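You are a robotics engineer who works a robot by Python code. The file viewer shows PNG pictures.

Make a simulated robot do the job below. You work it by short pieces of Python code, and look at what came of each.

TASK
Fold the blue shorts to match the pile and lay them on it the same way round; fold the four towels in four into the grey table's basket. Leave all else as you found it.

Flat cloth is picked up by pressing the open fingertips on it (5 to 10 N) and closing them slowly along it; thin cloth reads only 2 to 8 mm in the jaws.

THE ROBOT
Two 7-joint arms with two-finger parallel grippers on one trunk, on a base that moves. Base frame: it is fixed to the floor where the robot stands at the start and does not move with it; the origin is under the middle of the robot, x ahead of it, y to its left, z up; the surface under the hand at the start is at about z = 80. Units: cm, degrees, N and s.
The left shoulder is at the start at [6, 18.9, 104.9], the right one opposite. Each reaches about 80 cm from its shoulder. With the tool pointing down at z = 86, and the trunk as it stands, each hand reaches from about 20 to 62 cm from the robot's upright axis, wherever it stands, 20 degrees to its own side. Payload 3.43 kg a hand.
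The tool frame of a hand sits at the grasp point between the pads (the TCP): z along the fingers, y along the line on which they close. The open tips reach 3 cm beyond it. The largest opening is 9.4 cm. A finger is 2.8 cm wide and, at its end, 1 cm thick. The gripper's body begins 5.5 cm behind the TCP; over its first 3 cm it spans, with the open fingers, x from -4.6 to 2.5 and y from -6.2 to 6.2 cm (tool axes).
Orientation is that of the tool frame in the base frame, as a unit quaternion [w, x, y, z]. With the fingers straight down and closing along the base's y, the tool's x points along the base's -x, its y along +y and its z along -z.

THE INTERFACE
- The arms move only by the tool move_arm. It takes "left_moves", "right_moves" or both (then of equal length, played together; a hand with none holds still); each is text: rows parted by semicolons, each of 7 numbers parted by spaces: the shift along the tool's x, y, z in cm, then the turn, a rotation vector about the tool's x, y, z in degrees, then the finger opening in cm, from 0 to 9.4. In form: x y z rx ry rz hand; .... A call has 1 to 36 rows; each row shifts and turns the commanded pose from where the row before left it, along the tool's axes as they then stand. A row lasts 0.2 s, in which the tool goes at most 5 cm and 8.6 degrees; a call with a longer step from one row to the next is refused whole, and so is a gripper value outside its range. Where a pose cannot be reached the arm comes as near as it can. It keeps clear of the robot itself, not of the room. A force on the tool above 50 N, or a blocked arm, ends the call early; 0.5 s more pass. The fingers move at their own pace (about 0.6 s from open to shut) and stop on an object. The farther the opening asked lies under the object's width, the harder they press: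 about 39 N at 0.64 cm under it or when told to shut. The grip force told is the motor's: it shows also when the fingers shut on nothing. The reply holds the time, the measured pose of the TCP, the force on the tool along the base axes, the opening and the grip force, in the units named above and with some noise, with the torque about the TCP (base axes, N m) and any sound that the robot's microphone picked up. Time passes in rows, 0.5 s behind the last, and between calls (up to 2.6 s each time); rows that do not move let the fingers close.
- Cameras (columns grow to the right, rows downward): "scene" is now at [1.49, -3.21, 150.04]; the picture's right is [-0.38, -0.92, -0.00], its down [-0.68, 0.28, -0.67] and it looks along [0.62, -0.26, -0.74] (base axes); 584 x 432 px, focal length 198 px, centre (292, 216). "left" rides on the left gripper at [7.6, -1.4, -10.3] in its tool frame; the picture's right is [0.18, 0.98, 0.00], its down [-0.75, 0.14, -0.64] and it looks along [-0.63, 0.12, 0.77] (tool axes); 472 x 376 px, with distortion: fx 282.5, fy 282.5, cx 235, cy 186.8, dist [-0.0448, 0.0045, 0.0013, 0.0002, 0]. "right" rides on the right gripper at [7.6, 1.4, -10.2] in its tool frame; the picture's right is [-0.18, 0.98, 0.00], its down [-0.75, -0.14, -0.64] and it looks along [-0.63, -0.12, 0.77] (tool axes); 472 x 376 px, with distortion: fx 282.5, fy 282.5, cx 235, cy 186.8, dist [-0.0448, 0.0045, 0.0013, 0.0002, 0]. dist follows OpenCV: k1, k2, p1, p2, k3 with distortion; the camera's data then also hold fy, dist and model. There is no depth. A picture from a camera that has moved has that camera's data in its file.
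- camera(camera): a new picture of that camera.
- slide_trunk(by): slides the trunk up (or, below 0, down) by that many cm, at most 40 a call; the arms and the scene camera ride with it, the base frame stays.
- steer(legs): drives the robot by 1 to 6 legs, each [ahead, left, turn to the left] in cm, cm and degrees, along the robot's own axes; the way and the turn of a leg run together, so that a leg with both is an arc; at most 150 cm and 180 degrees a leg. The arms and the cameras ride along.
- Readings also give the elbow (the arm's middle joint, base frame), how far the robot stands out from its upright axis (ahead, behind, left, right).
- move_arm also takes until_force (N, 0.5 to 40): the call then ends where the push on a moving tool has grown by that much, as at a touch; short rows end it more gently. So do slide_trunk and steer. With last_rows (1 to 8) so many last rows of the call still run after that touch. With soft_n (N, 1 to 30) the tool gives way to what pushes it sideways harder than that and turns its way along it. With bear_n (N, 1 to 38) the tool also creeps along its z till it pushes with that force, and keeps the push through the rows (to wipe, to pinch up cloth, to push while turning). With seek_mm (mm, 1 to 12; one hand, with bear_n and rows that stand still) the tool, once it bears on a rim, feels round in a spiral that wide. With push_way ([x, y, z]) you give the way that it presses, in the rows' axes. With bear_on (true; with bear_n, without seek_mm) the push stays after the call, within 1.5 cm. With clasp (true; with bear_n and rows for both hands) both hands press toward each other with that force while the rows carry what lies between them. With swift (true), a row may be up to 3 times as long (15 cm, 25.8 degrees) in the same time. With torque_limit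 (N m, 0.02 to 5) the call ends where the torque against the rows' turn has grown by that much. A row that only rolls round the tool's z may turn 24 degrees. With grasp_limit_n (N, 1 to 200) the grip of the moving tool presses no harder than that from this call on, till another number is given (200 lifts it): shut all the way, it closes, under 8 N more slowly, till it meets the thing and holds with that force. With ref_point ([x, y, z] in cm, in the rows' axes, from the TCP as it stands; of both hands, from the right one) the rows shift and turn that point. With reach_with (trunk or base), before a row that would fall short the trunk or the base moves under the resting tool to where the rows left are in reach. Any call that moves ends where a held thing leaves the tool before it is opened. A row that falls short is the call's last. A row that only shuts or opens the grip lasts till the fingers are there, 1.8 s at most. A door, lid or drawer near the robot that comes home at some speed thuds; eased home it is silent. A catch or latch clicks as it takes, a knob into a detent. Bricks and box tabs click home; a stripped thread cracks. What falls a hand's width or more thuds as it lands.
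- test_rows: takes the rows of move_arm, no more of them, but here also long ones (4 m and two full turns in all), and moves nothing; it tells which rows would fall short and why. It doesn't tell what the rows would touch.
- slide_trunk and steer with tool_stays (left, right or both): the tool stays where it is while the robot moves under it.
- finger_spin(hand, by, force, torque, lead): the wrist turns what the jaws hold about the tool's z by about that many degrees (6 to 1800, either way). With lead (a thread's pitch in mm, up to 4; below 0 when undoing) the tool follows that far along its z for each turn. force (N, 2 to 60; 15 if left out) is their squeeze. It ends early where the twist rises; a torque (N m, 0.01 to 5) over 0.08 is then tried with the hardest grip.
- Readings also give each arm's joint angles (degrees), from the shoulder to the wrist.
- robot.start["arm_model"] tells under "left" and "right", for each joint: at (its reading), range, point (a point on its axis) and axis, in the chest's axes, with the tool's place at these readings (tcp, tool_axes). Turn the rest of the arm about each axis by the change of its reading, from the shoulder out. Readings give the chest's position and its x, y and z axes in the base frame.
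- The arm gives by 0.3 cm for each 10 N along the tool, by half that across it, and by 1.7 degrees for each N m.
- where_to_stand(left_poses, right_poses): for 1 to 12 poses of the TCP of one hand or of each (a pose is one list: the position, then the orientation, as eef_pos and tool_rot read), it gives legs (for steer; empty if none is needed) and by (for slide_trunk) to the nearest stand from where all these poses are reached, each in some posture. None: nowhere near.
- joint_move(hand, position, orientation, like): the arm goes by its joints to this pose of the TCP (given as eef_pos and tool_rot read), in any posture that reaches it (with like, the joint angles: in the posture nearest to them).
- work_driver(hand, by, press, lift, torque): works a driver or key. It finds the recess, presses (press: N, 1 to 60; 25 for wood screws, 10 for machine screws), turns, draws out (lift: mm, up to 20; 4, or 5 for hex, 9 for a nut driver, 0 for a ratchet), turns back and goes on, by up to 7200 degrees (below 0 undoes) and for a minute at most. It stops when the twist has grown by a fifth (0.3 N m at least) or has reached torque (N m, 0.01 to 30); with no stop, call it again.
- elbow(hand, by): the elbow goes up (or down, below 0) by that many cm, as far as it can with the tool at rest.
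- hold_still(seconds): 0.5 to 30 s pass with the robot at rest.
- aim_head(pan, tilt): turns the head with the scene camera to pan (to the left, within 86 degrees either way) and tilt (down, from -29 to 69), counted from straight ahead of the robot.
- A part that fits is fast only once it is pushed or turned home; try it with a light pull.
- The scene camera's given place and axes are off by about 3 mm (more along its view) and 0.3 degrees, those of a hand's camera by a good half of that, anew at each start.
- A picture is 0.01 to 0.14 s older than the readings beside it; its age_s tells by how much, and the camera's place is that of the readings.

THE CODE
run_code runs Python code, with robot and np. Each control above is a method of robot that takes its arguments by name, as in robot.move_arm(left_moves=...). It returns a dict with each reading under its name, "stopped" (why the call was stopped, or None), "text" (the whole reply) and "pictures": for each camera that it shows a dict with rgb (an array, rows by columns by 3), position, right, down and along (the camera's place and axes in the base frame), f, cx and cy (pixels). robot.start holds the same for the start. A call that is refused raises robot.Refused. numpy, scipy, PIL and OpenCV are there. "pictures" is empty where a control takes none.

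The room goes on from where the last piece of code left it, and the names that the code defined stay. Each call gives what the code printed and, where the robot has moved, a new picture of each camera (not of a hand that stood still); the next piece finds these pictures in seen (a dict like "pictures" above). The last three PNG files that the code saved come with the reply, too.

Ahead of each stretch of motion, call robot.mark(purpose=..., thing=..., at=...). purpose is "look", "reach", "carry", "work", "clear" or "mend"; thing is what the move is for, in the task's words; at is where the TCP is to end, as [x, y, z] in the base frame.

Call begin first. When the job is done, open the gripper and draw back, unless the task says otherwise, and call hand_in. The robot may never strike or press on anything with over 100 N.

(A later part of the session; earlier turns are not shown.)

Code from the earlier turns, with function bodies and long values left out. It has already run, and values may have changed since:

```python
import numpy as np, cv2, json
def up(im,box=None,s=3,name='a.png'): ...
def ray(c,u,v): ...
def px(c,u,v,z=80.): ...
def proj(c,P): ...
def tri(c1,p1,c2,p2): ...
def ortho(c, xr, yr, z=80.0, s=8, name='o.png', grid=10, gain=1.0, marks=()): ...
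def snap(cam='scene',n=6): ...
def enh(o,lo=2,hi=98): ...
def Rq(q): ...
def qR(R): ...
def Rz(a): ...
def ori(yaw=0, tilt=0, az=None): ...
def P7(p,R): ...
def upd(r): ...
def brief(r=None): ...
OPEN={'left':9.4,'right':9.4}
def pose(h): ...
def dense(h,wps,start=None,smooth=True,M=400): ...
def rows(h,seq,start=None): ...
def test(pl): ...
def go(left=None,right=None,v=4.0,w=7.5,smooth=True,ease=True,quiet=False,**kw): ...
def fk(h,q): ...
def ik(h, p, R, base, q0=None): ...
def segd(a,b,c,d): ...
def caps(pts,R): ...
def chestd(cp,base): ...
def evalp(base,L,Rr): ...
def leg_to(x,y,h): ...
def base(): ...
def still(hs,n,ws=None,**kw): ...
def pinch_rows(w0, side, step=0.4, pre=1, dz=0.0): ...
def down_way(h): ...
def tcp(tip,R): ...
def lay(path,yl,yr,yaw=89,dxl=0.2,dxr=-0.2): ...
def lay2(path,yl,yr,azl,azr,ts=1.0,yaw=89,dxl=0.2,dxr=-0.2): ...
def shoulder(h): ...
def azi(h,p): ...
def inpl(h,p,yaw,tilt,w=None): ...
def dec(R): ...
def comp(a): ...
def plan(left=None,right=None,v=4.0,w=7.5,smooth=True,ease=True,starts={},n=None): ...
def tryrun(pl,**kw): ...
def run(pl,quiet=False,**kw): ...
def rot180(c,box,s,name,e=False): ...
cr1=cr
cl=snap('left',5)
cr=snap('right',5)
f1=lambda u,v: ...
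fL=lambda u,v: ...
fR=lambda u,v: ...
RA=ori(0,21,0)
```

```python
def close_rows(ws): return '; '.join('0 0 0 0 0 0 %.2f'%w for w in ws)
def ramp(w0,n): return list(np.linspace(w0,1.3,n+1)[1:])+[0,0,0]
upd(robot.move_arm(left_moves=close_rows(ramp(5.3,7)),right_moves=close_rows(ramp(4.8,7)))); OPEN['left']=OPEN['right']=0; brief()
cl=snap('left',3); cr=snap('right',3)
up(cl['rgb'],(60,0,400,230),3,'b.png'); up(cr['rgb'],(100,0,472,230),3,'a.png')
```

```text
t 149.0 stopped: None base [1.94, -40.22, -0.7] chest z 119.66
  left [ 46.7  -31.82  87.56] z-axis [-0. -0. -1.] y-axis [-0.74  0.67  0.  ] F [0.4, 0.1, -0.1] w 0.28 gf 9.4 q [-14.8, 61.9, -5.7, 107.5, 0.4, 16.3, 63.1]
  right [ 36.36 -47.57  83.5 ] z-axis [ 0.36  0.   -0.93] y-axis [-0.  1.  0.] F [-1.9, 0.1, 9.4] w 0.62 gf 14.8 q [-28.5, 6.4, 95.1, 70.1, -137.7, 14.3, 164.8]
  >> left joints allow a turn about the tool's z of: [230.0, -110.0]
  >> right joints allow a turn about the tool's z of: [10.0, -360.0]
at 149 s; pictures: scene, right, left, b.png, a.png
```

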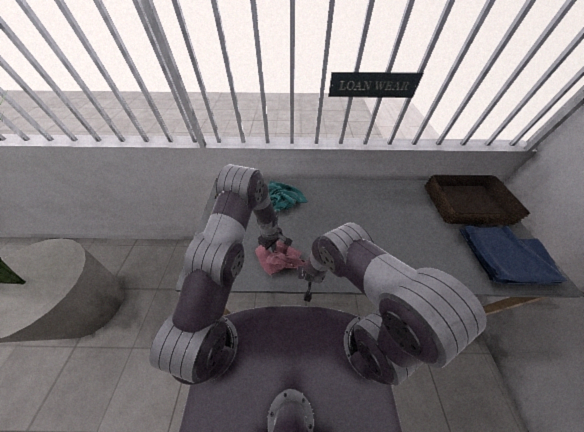

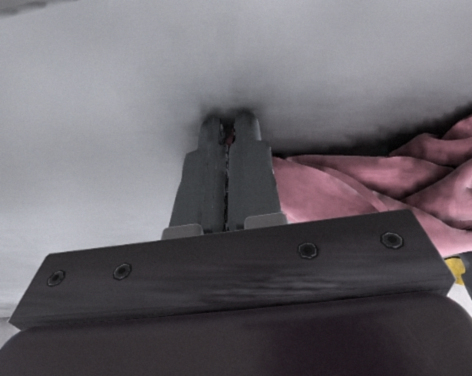

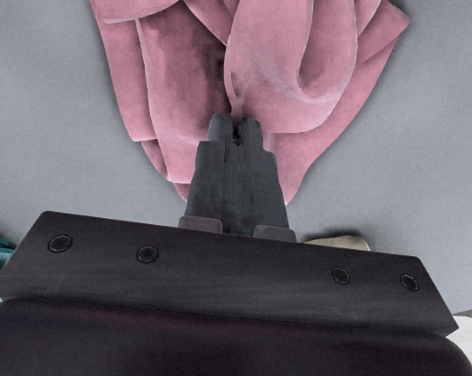

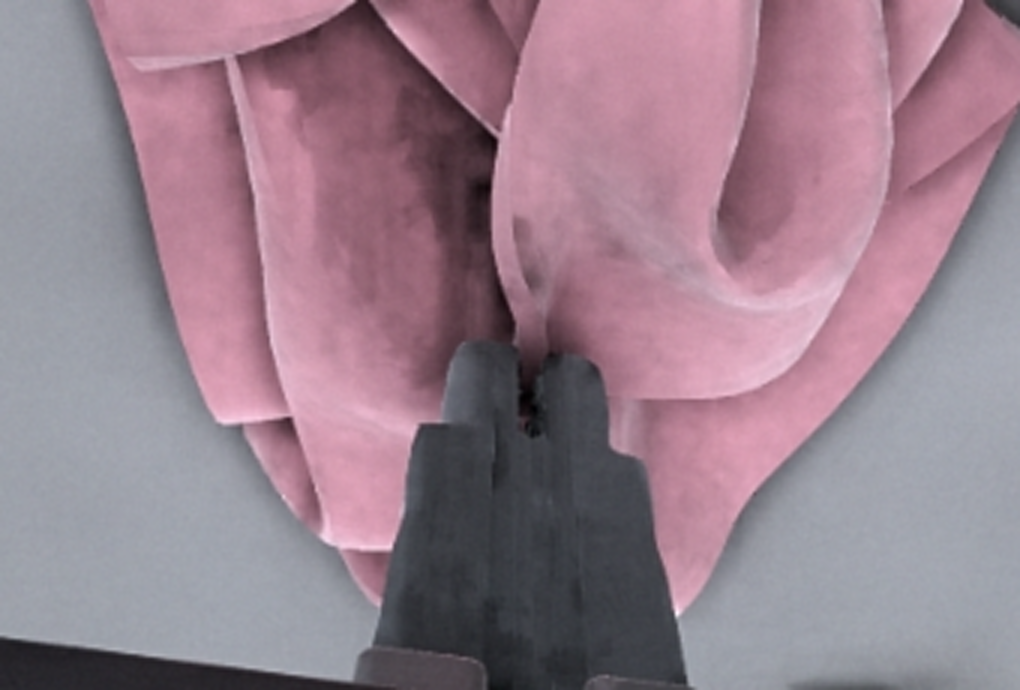

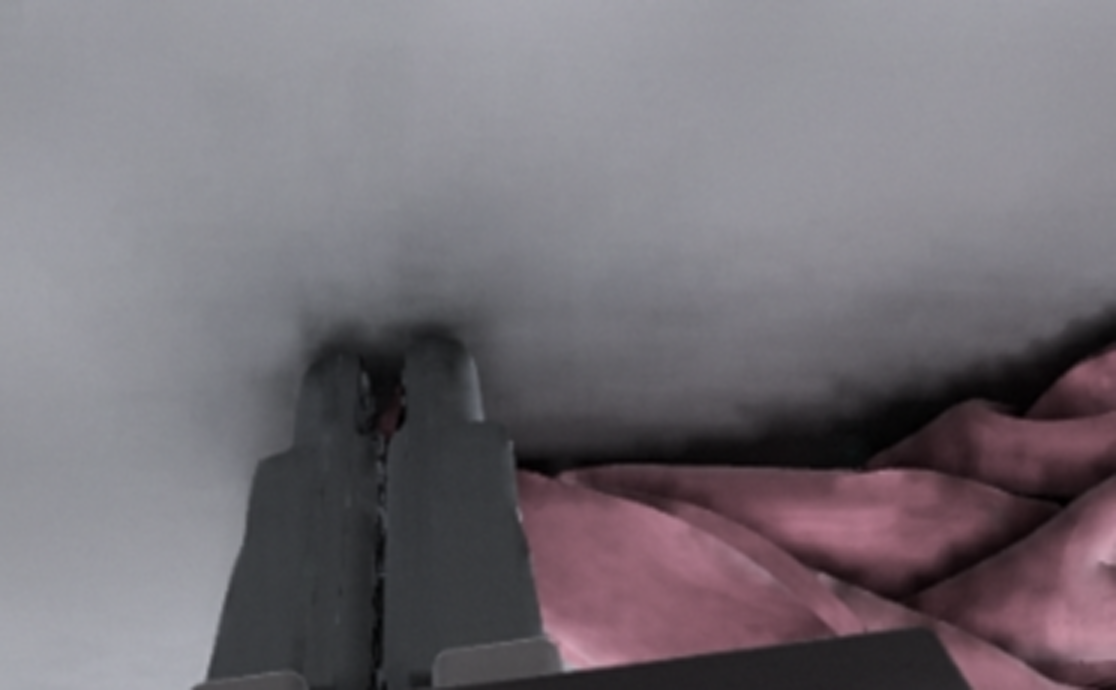

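```python
robot.mark(purpose="work",thing="shake out the pink towel",at=[52,-27.5,119])
RLh=ori(65,22,0); RRh=ori(55,22,0)
tryrun(plan(left=[([47,-30.5,97],ori(50,5,0)),(tcp([53,-27.5,116],RLh),RLh)],right=[([39.5,-49,95],ori(15,20,-5)),(tcp([53,-52.5,116],RRh),RRh)],v=3.5,w=7))
c=snap('scene',8); up(enh(c['rgb'][150:300,220:370],1,90),None,6,'a.png')
```

```text
t 152.2 stopped: None base [1.94, -40.22, -0.7] chest z 119.67
  left [ 51.97 -27.81 118.82] z-axis [ 0.38 -0.01 -0.93] y-axis [-0.84  0.42 -0.35] F [0.9, -12.8, -0.2] w 0.25 gf 9.1 q [-9.6, 23.3, -15.5, 114.9, -5.4, 35.4, 78.9]
  right [ 51.99 -52.1  118.66] z-axis [ 0.37  0.01 -0.93] y-axis [-0.77  0.57 -0.3 ] F [-0.1, 12.4, -0.6] w 0.43 gf 39.1 q [-10.8, 26.5, -19.9, 115.6, -5.5, 36.4, -41.4]
  >> left joints allow a turn about the tool's z of: [250.0, -90.0]
  >> right joints allow a turn about the tool's z of: [210.0, -130.0]
at 153 s; pictures: scene, right, left, a.png
```

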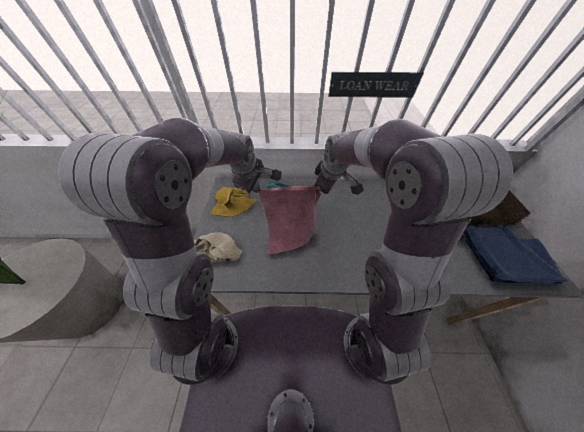

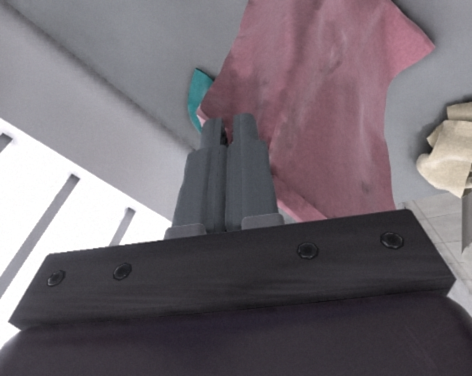

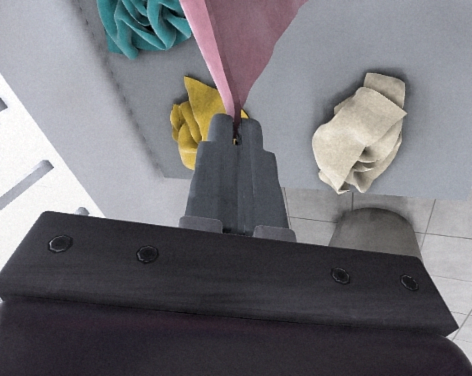

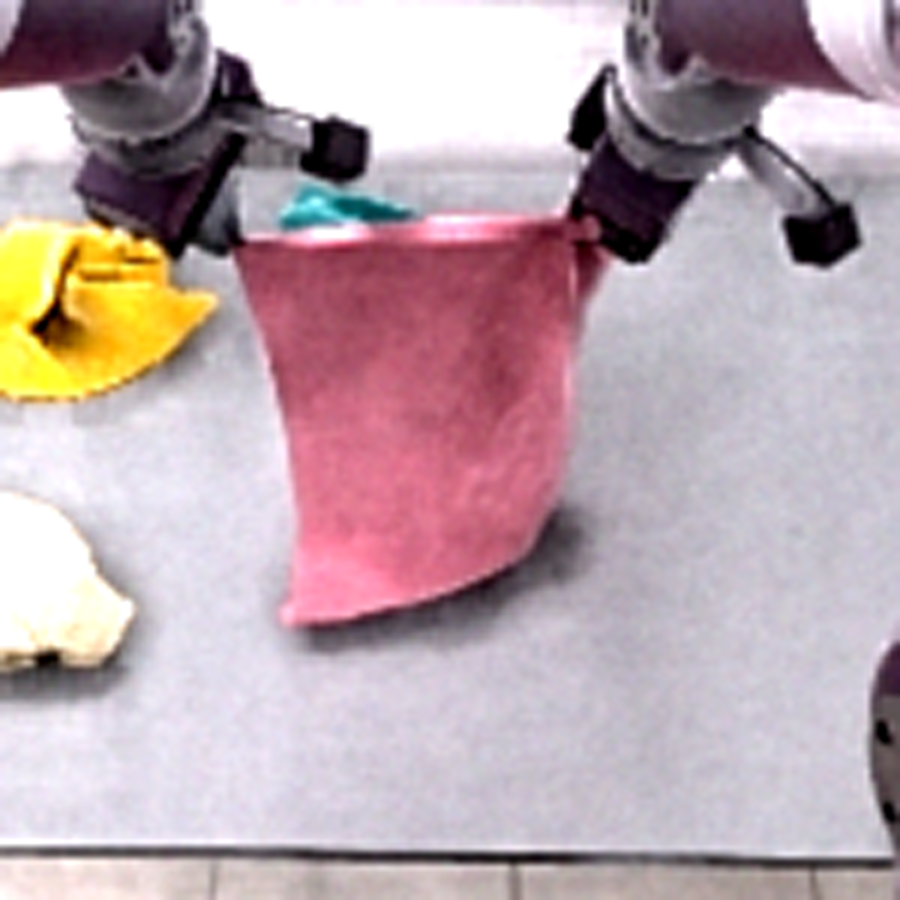

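```python
cr=snap('right',3); cl=snap('left',3)
print(tri(c,(220+285/6,150+625/6),cr,(437,48)), px(c,220+285/6,150+625/6,80.4), px(c,220+530/6,150+555/6,80.4))
up(enh(cr['rgb'][0:260,150:472]),None,4,'a.png')
```

```text
(array([ 46.39814137, -28.92413124,  80.51904846]), np.float64(0.03342927822589204)) [ 46.47394098 -28.89753506  80.4       ] [ 52.55143177 -48.34147345  80.4       ]
at 155 s; pictures: a.png
```

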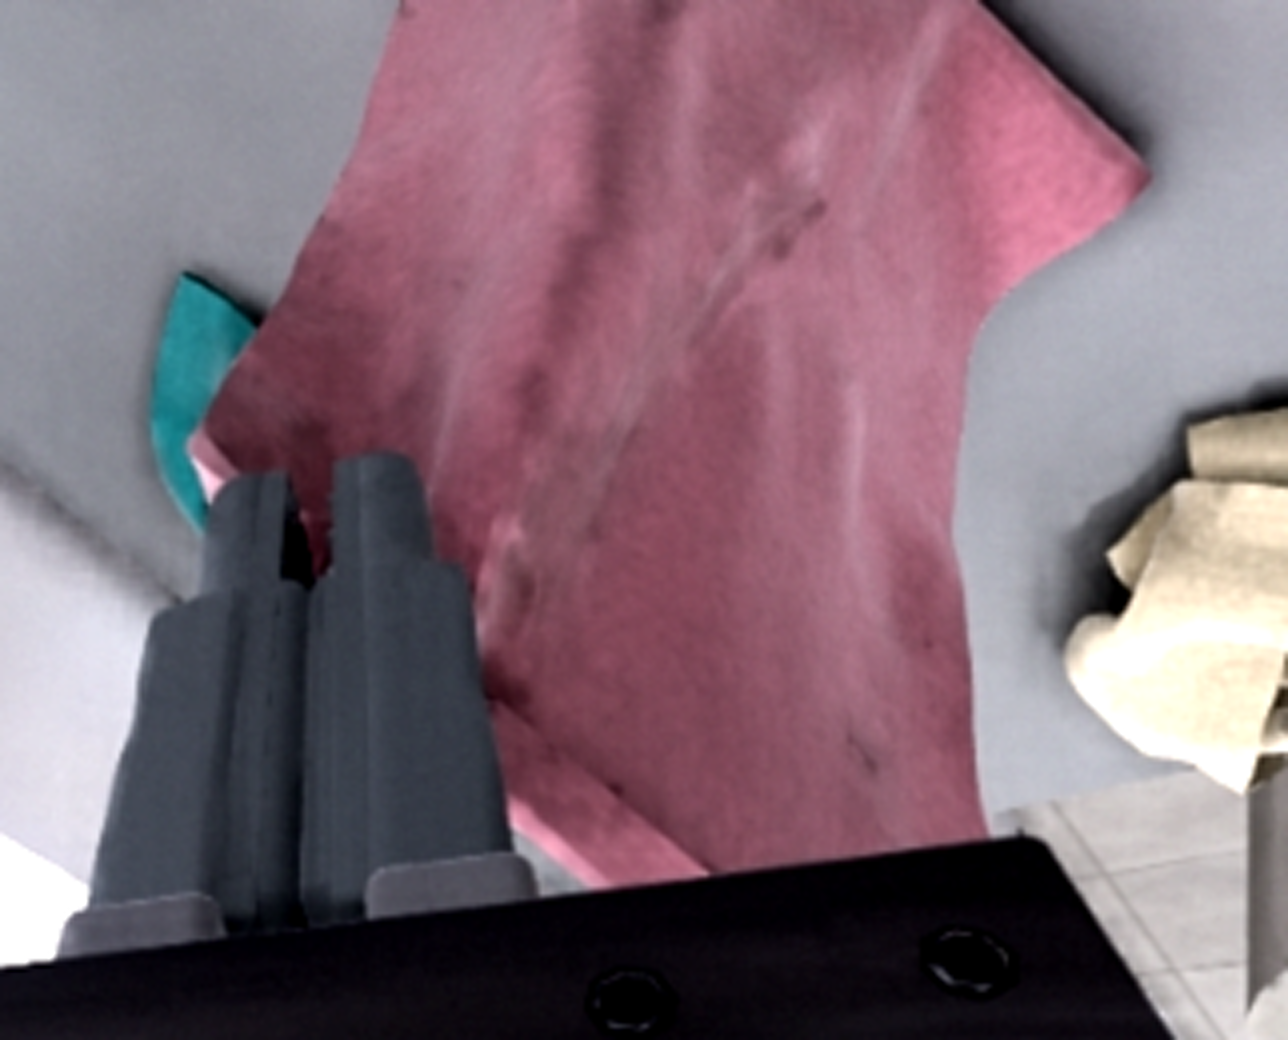

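```python
robot.mark(purpose="carry",thing="the pink towel to the free table",at=[58,-68,127])
RLh=ori(78,32,0); RRh=ori(75,32,0)
if tryrun(plan(left=[(tcp([62,-28.4,124.5],RLh),RLh)],right=[(tcp([62,-51.7,124.5],RRh),RRh)],v=3,w=7)):
    upd(robot.steer(legs=[leg_to(2,-80,-0.8)])); brief()
    c=snap('scene',8); up(enh(c['rgb'][140:290,220:370],1,90),None,6,'a.png')
```

```text
t 156.4 stopped: None base [1.94, -40.22, -0.7] chest z 119.67
  left [ 60.41 -28.3  126.99] z-axis [ 0.52  0.01 -0.85] y-axis [-0.83  0.22 -0.51] F [0.6, -3.7, -0.3] w 0.25 gf 8.5 q [-9.6, 31.5, -19.7, 92.9, -8.8, 44.4, 92.6]
  right [ 60.24 -51.98 127.01] z-axis [ 0.53 -0.01 -0.85] y-axis [-0.82  0.26 -0.52] F [0.8, 3.1, -0.7] w 0.4 gf 39.2 q [-10.3, 33.5, -23.4, 94.5, -8.1, 43.8, -60.7]
  >> left joints allow a turn about the tool's z of: [260.0, -80.0]
  >> right joints allow a turn about the tool's z of: [230.0, -110.0]
t 159.3 stopped: None base [1.98, -79.64, -0.4] chest z 119.67
  left [ 60.61 -68.22 126.91] z-axis [ 0.53  0.01 -0.85] y-axis [-0.83  0.21 -0.51] F [0.7, -3.5, -0.4] w 0.25 gf 8.6 q [-9.5, 31.6, -19.7, 92.9, -8.5, 44.3, 92.3]
  right [ 60.56 -91.86 126.92] z-axis [ 0.53 -0.01 -0.85] y-axis [-0.82  0.26 -0.51] F [0.9, 3.4, -0.6] w 0.4 gf 39.3 q [-10.3, 33.6, -23.3, 94.4, -8.2, 43.8, -60.7]
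at 160 s; pictures: scene, right, left, a.png
```

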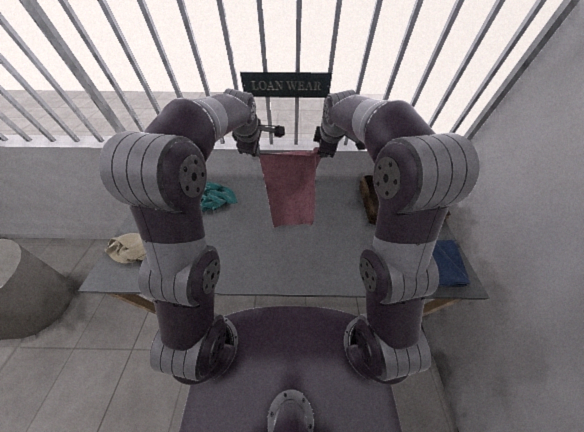

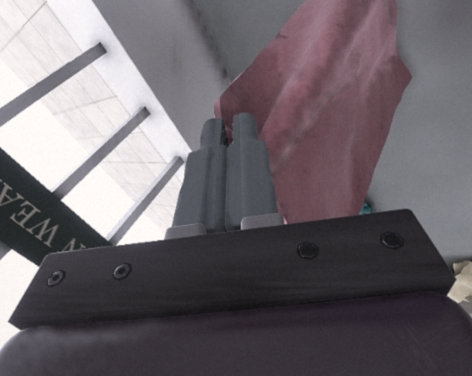

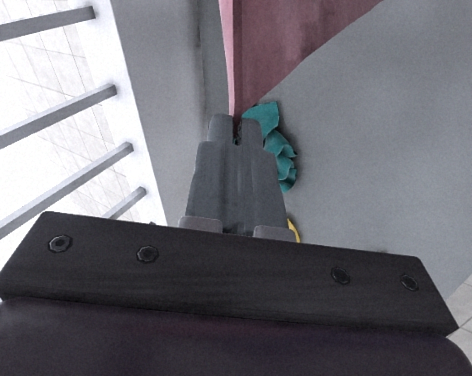

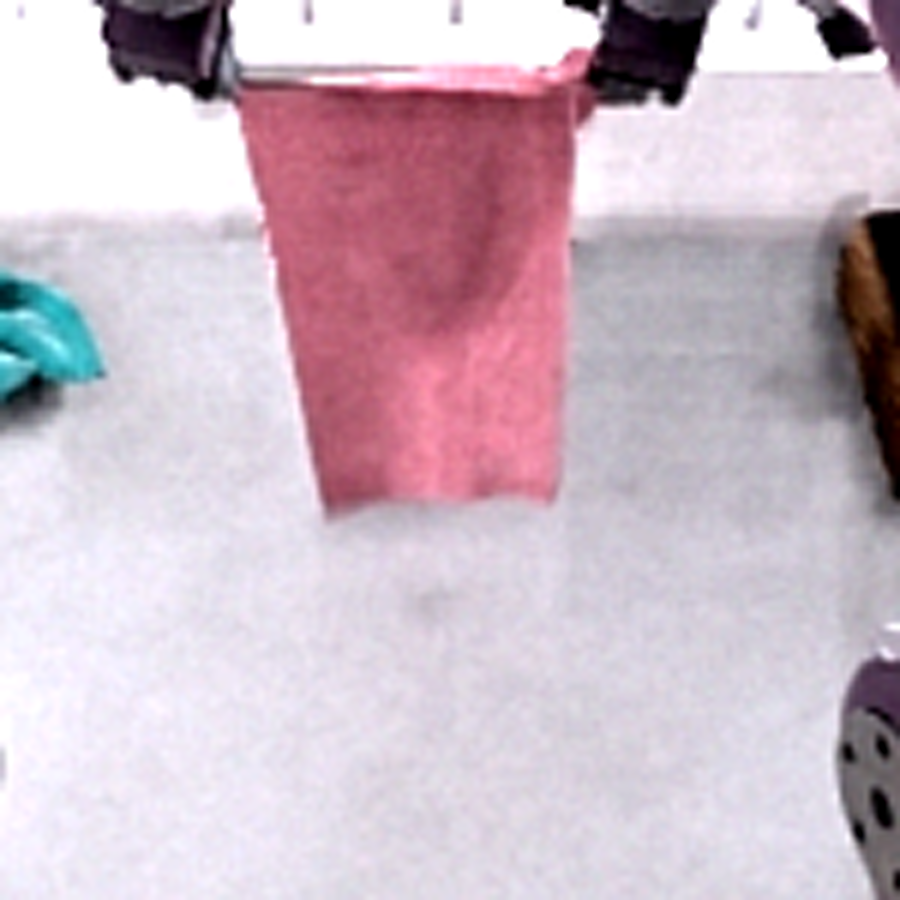

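```python
robot.mark(purpose="work",thing="fold the pink towel in half",at=[39,-68.3,104])
def two(path,yl,yr,yawl,yawr):
    L=[];Rr=[]
    for x,z,tl in path:
        R=ori(yawl,tl,0); L.append((tcp([x,yl,z],R),R)); R=ori(yawr,tl,0); Rr.append((tcp([x,yr,z],R),R))
    return L,Rr
L,Rr=two([(71.5,123.6,36),(69,119.5,33),(60,112,25),(49,105.5,13),(39,101.5,2)],-68.3,-91.7,82,82)
if tryrun(plan(left=L,right=Rr,v=3.2,w=7)):
    c=snap('scene',8); up(enh(c['rgb'][170:300,220:370],1,90),None,6,'a.png'); ortho(c,(30,80),(-110,-50),z=80.4,s=14,name='o.png',grid=5,gain=1.5)
```

```text
t 163.5 stopped: None base [1.98, -79.64, -0.4] chest z 119.66
  left [ 38.79 -68.24 104.5 ] z-axis [ 0.03  0.   -1.  ] y-axis [-0.99  0.14 -0.03] F [0.5, -1.5, -0.3] w 0.25 gf 8.7 q [-13.2, 21.6, 1.7, 129.9, -1.3, 24.8, 96.7]
  right [ 38.92 -91.59 104.49] z-axis [ 0.04  0.   -1.  ] y-axis [-0.99  0.14 -0.04] F [0.2, 1.9, -0.2] w 0.4 gf 39.3 q [-13.9, 23.9, -1.9, 131.3, -0.9, 24.3, -67.6]
  >> left joints allow a turn about the tool's z of: [270.0, -70.0]
  >> right joints allow a turn about the tool's z of: [240.0, -100.0]
at 164 s; pictures: scene, right, left, a.png, o.png
```

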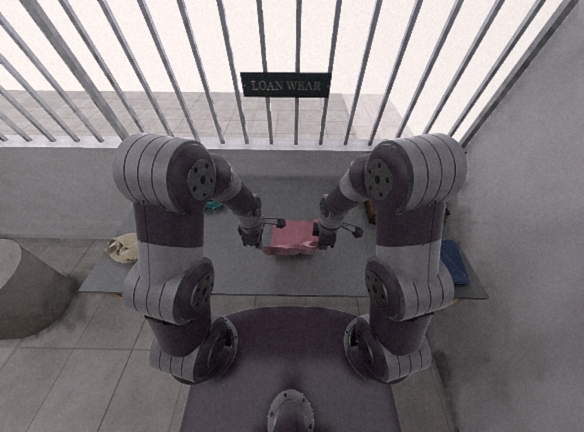

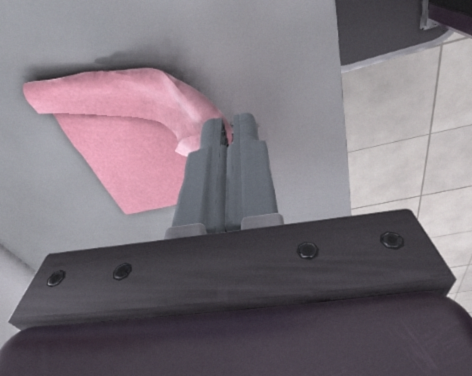

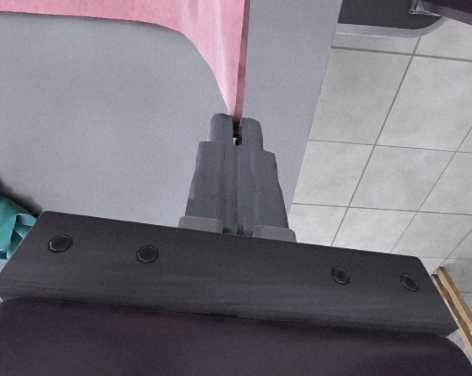

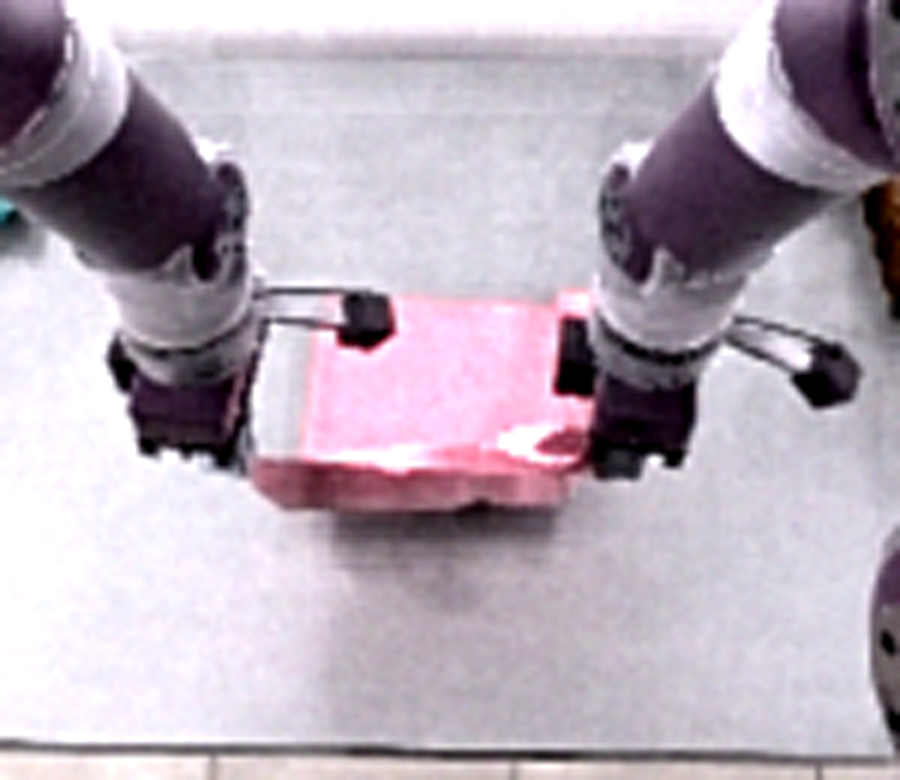

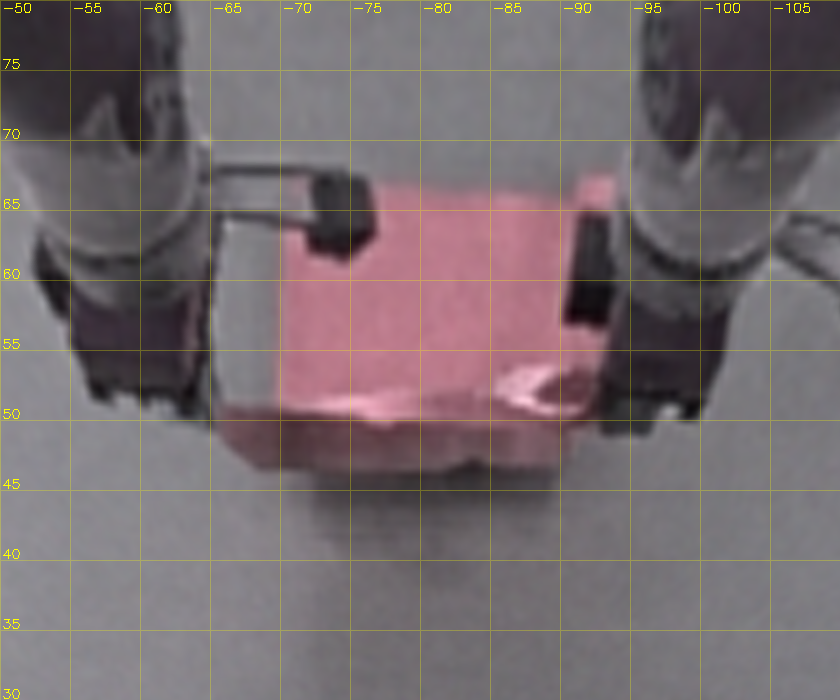

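```python
robot.mark(purpose="mend",thing="unroll the pink towel's right side",at=[41,-91.3,108])
RLh=ori(82,5,0); RRh=ori(-15,5,0)
if tryrun(plan(left=[(tcp([44,-68.3,105],RLh),RLh)],right=[(tcp([44,-91.2,105],RRh),RRh)],v=3,w=8.3)):
    c=snap('scene',8); up(enh(c['rgb'][170:300,220:370],1,90),None,6,'a.png'); cr=snap('right',3); up(enh(cr['rgb'][0:260]),None,3,'b.png')
```

```text
t 166.8 stopped: None base [1.98, -79.64, -0.4] chest z 119.66
  left [ 43.87 -68.39 107.97] z-axis [ 0.09 -0.01 -1.  ] y-axis [-0.99  0.13 -0.09] F [1.1, -9.8, -0.1] w 0.25 gf 8.5 q [-11.6, 23.2, -1.9, 121.2, -1.2, 32.5, 95.5]
  right [ 43.75 -90.89 107.99] z-axis [ 0.08  0.   -1.  ] y-axis [0.25 0.97 0.02] F [-0.3, 9.9, -0.5] w 0.4 gf 38.3 q [-13.4, 24.4, -3.3, 120.9, -1.5, 33.3, 28.8]
  >> left joints allow a turn about the tool's z of: [270.0, -70.0]
  >> right joints allow a turn about the tool's z of: [140.0, -200.0]
at 167 s; pictures: scene, right, left, a.png, b.png
```

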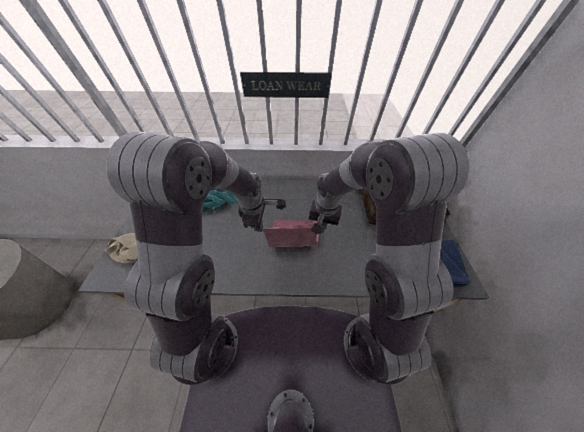

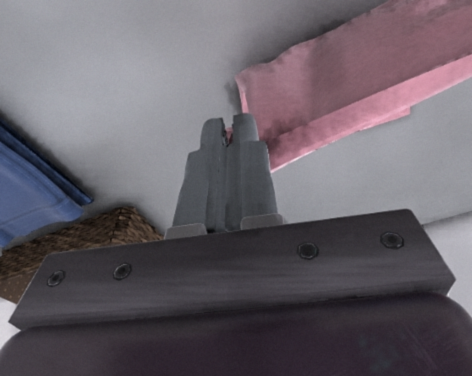

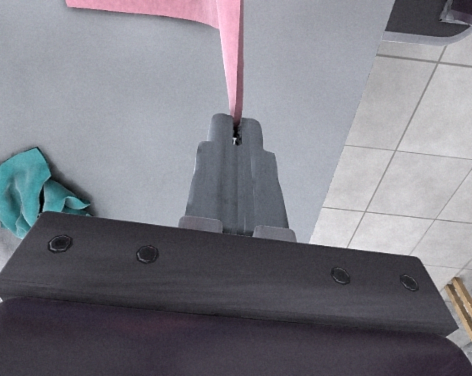

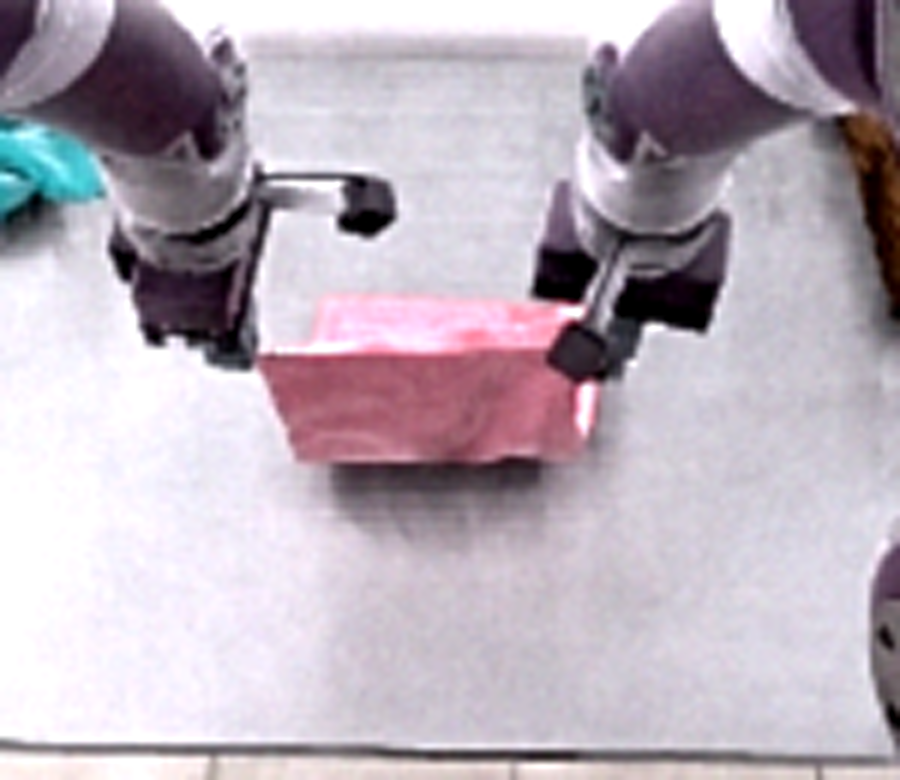

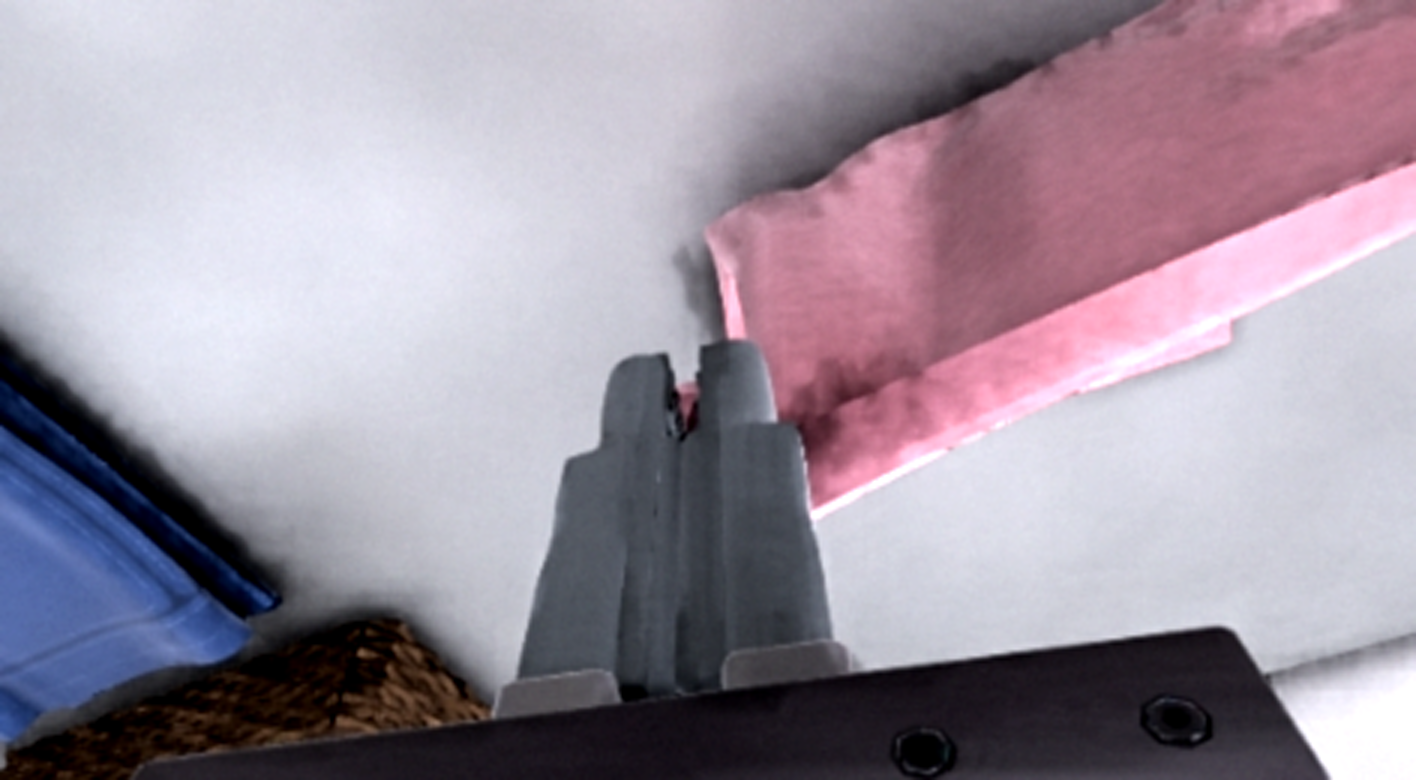

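```python
robot.mark(purpose="mend",thing="lay the pink towel flat",at=[28,-68.4,85])
L=[];Rr=[]
for (x,z,tl),yw in zip([(36.5,96.5,-10),(30,88,-18),(27.5,82.2,-22)],(20,40,50)):
    R=ori(82,tl,0); L.append((tcp([x,-68.5,z],R),R)); R=ori(yw,tl,0); Rr.append((tcp([x,-91.3,z],R),R))
if tryrun(plan(left=L,right=Rr,v=3,w=8)):
    pL,RL_=pose('left'); pR,RR_=pose('right')
    a=plan(left=[(pL+[0.5,0.5,3],RL_,4),([38,-64,101],ori(50,0),5)],right=[(pR+[0.5,0.5,3],RR_,4),([38,-98,101],ori(20,0),5)],v=4,w=8)
    a['left']=[(pL,RL_,4),(pL,RL_,4),(pL,RL_,4)]+[(p,R,max(4,w)) for p,R,w in a['left']]; a['right']=[(pR,RR_,4)]*3+[(p,R,max(4,w)) for p,R,w in a['right']]
    robot.mark(purpose="clear",thing="the pink towel",at=[38,-64,101])
    tryrun(a)
    c=snap('scene',8); ortho(c,(20,80),(-110,-50),z=80.4,s=14,name='o.png',grid=5,gain=1.5)
```

```text
t 170.1 stopped: None base [1.98, -79.64, -0.4] chest z 119.67
  left [ 28.54 -68.12  85.09] z-axis [-0.37  0.   -0.93] y-axis [-0.92  0.14  0.37] F [0.4, -2.8, 0.3] w 0.25 gf 8.5 q [-13.9, 51.8, 19.0, 116.2, 20.2, 15.1, 75.9]
  right [ 28.69 -91.56  84.96] z-axis [-0.37 -0.   -0.93] y-axis [-0.7   0.65  0.28] F [-0.6, 3.6, 0.4] w 0.37 gf 38.7 q [-14.8, 52.1, 18.9, 115.2, 19.8, 15.7, -55.1]
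  >> left joints allow a turn about the tool's z of: [250.0, -90.0]
  >> right joints allow a turn about the tool's z of: [230.0, -120.0]
t 173.5 stopped: None base [1.98, -79.64, -0.4] chest z 119.66
  left [ 37.97 -64.05 101.01] z-axis [-0.    0.01 -1.  ] y-axis [-0.76  0.65  0.01] F [0.3, 0.0, 0.1] w 5.05 gf 0.1 q [-5.6, 23.1, 8.8, 128.7, -1.1, 19.4, 56.8]
  right [ 37.95 -98.01 100.99] z-axis [-0.01 -0.01 -1.  ] y-axis [-0.35  0.94 -0.  ] F [0.1, 0.3, -0.3] w 4.96 gf 0.0 q [-2.2, 23.5, 8.5, 128.4, -0.7, 19.8, -18.2]
  >> left joints allow a turn about the tool's z of: [230.0, -110.0]
  >> right joints allow a turn about the tool's z of: [190.0, -150.0]
at 174 s; pictures: scene, right, left, o.png
```

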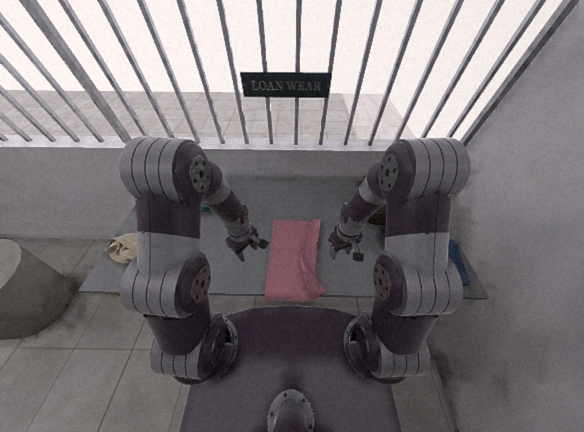

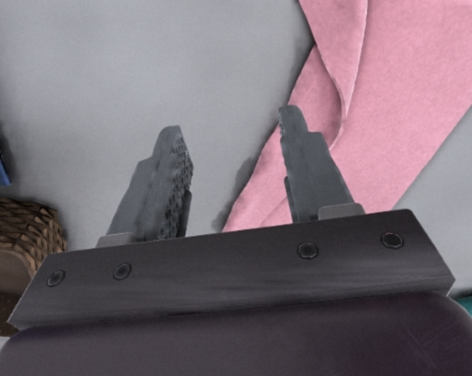

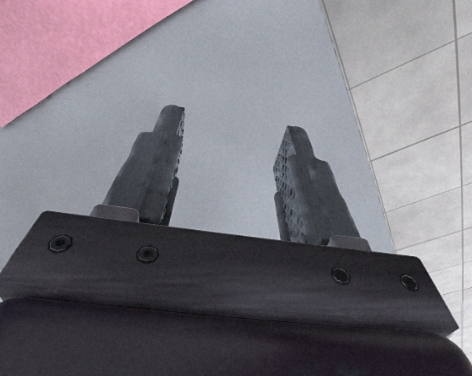

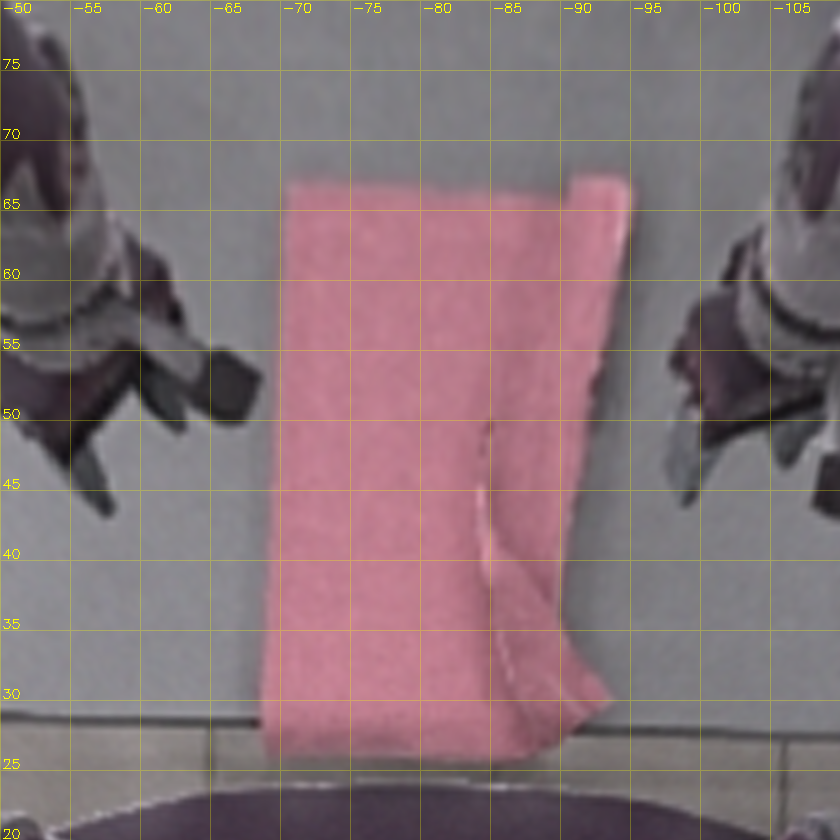

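```python
robot.mark(purpose="reach",thing="the pink towel's far corners",at=[63,-92,90])
def oriP(yaw,tilt):
    # lean about the closing line (fingertips stay level); tilt>0: tips lean away from the camera
    return ori(yaw,tilt,yaw)
upd(robot.steer(legs=[leg_to(11,-84,-0.8)])); brief()
tryrun(plan(left=[([65.5,-71.5,90],ori(87,0),4.4)],right=[([63.5,-92,91],ori(0,8),3)],v=4.5,w=8))
cr=snap('right',4); cl=snap('left',3); up(enh(cr['rgb'][0:240,100:420]),None,4,'b.png')
ortho(cl,(56,76),(-86,-62),z=80.4,s=28,name='o.png',grid=2,gain=1.2,marks=[pose('left')[0]])
```

```text
t 175.3 stopped: None base [11.14, -84.19, -0.9] chest z 119.67
  left [ 47.21 -68.72 100.97] z-axis [-0.    0.01 -1.  ] y-axis [-0.76  0.65  0.01] F [0.2, 0.3, -0.3] w 5.05 gf 0.1 q [-5.6, 23.1, 8.9, 128.8, -1.1, 19.3, 57.0]
  right [  46.9  -102.63  101.01] z-axis [-0. -0. -1.] y-axis [-0.34  0.94 -0.  ] F [0.1, 0.0, 0.2] w 4.96 gf 0.0 q [-2.1, 23.4, 8.5, 128.6, -0.4, 19.5, -17.9]
t 176.9 stopped: None base [11.13, -84.19, -0.9] chest z 119.67
  left [ 65.45 -71.49  89.93] z-axis [-0.  0. -1.] y-axis [-1.    0.05  0.  ] F [0.1, 0.5, 0.0] w 4.46 gf 0.1 q [-6.4, 62.3, 2.1, 80.6, -0.3, 35.1, 94.5]
  right [ 63.5  -91.97  90.97] z-axis [ 0.13 -0.   -0.99] y-axis [-0.  1. -0.] F [0.2, 0.4, -0.3] w 3.16 gf 0.2 q [-15.4, 55.8, 5.3, 89.4, -5.5, 22.1, 19.4]
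  >> left joints allow a turn about the tool's z of: [260.0, -70.0]
  >> right joints allow a turn about the tool's z of: [150.0, -190.0]
at 177 s; pictures: scene, right, left, b.png, o.png
```

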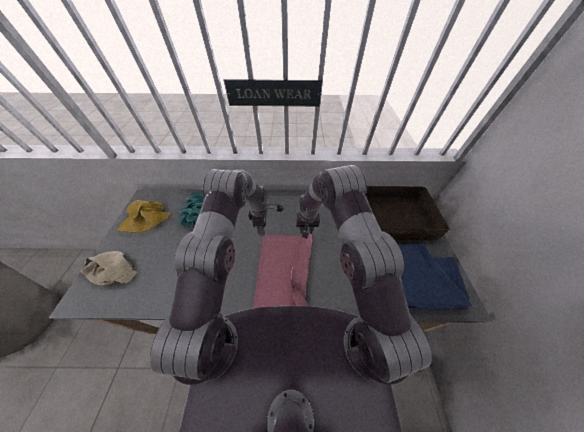

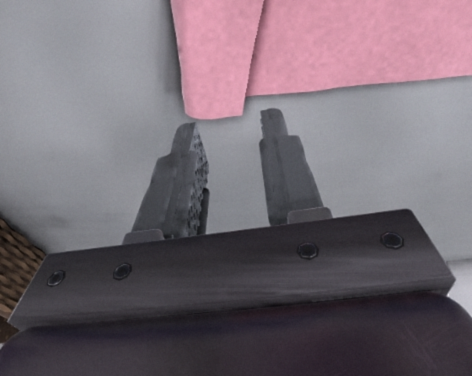

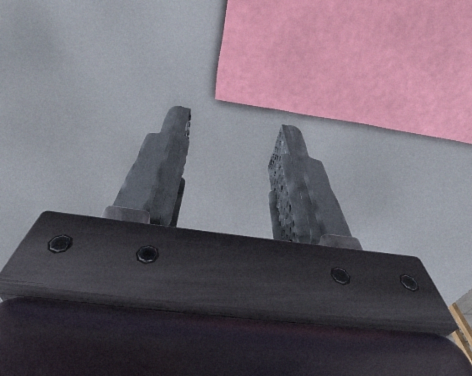

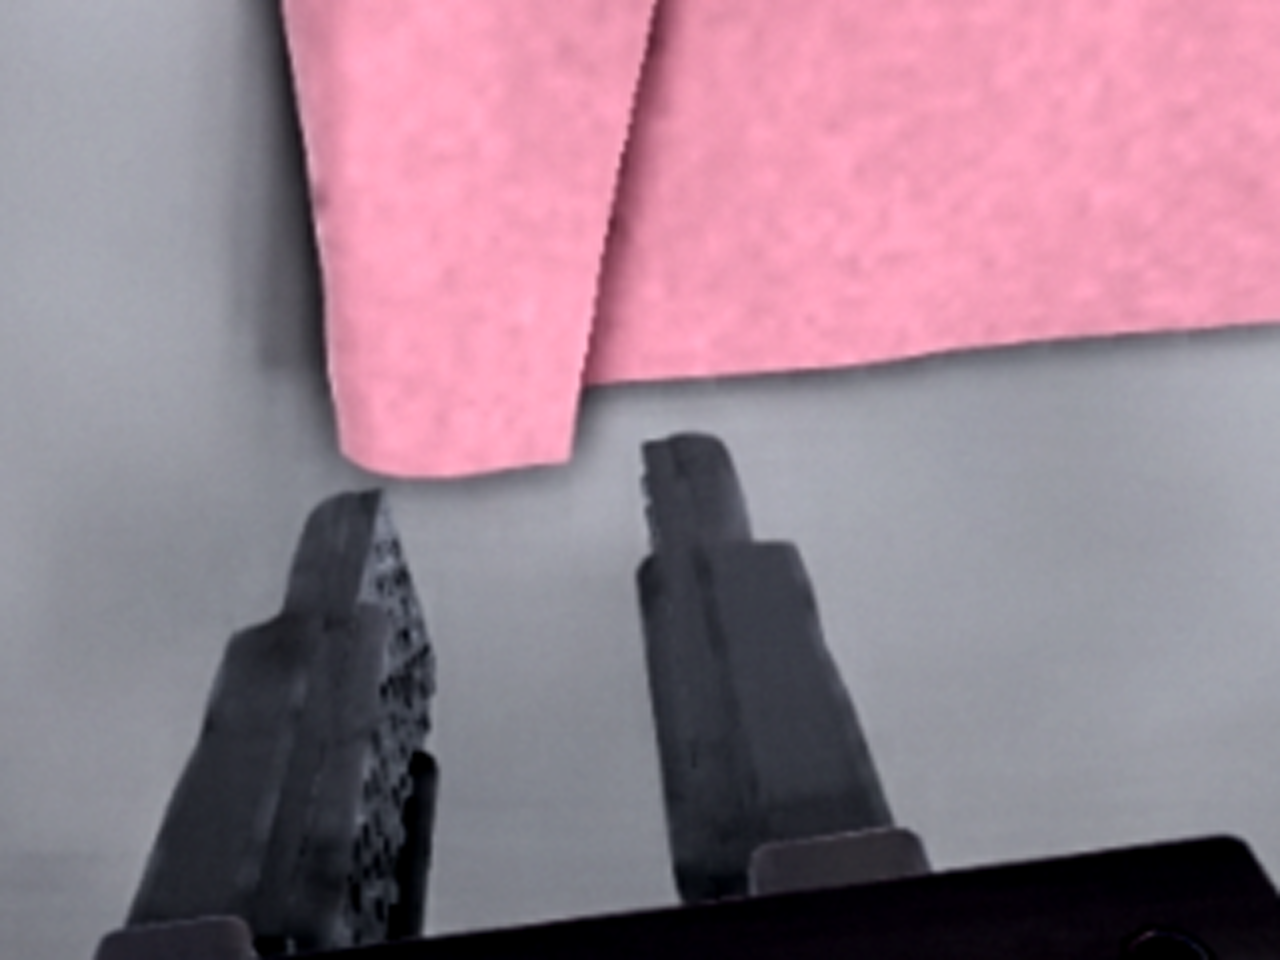

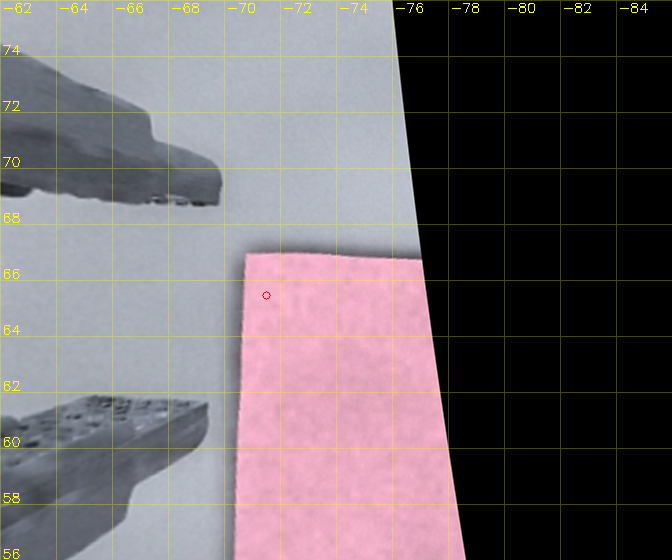

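```python
print(px(cr,100+570/4,460/4,82.3),px(cr,100+340/4,440/4,81.5))
robot.mark(purpose="reach",thing="the pink towel's far left corner",at=[63.5,-72,83.4])
RLp=ori(87,-3,0); RRs=ori(20,0)
tryrun(plan(left=[(tcp([65.2,-72.1,81.0],RLp),RLp,4.2)],right=[([63.3,-89.4,84.1],RRs,0)],v=3),quiet=True)
upd(robot.move_arm(left_moves=pinch_rows(4.2,+1,step=0.5,pre=5),bear_n=6,bear_on=True)); OPEN['left']=0; brief()
robot.mark(purpose="work",thing="open the pink towel's rolled corner",at=[62.8,-101,84])
tryrun(plan(right=[([63.0,-99,84.0],RRs,0),([63.2,-100,86],ori(28,0),1.5),([63.5,-98.5,90],ori(60,0),4.2)],v=1.8,w=8))
c=snap('scene',8); ortho(c,(20,80),(-110,-50),z=80.4,s=14,name='o.png',grid=5,gain=1.5)
```

```text
[ 66.14938408 -91.63624615  82.3       ] [ 65.37697912 -95.86583448  81.5       ]
t 181.1 stopped: None base [11.13, -84.19, -0.9] chest z 119.67
  left [ 63.75 -72.06  83.62] z-axis [-0.05 -0.01 -1.  ] y-axis [-1.    0.06  0.05] F [0.7, -2.6, 7.8] w 0.68 gf 4.4 q [-6.9, 69.9, 4.5, 76.2, 1.4, 31.9, 93.5]
  right [ 63.36 -89.39  84.12] z-axis [ 0.    0.01 -1.  ] y-axis [-0.34  0.94  0.  ] F [0.1, -0.1, 0.4] w 0.0 gf 27.2 q [-17.4, 70.4, 3.4, 75.0, 0.7, 30.7, -3.9]
  >> left joints allow a turn about the tool's z of: [260.0, -80.0]
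t 184.0 stopped: None base [11.13, -84.19, -0.9] chest z 119.66
  left [ 63.74 -72.07  83.64] z-axis [-0.05 -0.01 -1.  ] y-axis [-1.    0.06  0.05] F [1.1, 0.4, 5.4] w 0.68 gf 4.4 q [-7.0, 69.8, 4.5, 76.2, 1.3, 32.0, 93.7]
  right [ 63.55 -98.52  90.02] z-axis [-0.   -0.01 -1.  ] y-axis [-0.87  0.5  -0.  ] F [-0.1, -0.1, 0.0] w 4.25 gf 0.2 q [-6.8, 58.7, 5.5, 83.7, -0.6, 32.0, -53.8]
  >> right joints allow a turn about the tool's z of: [220.0, -120.0]
at 184 s; pictures: scene, right, left, o.png
```

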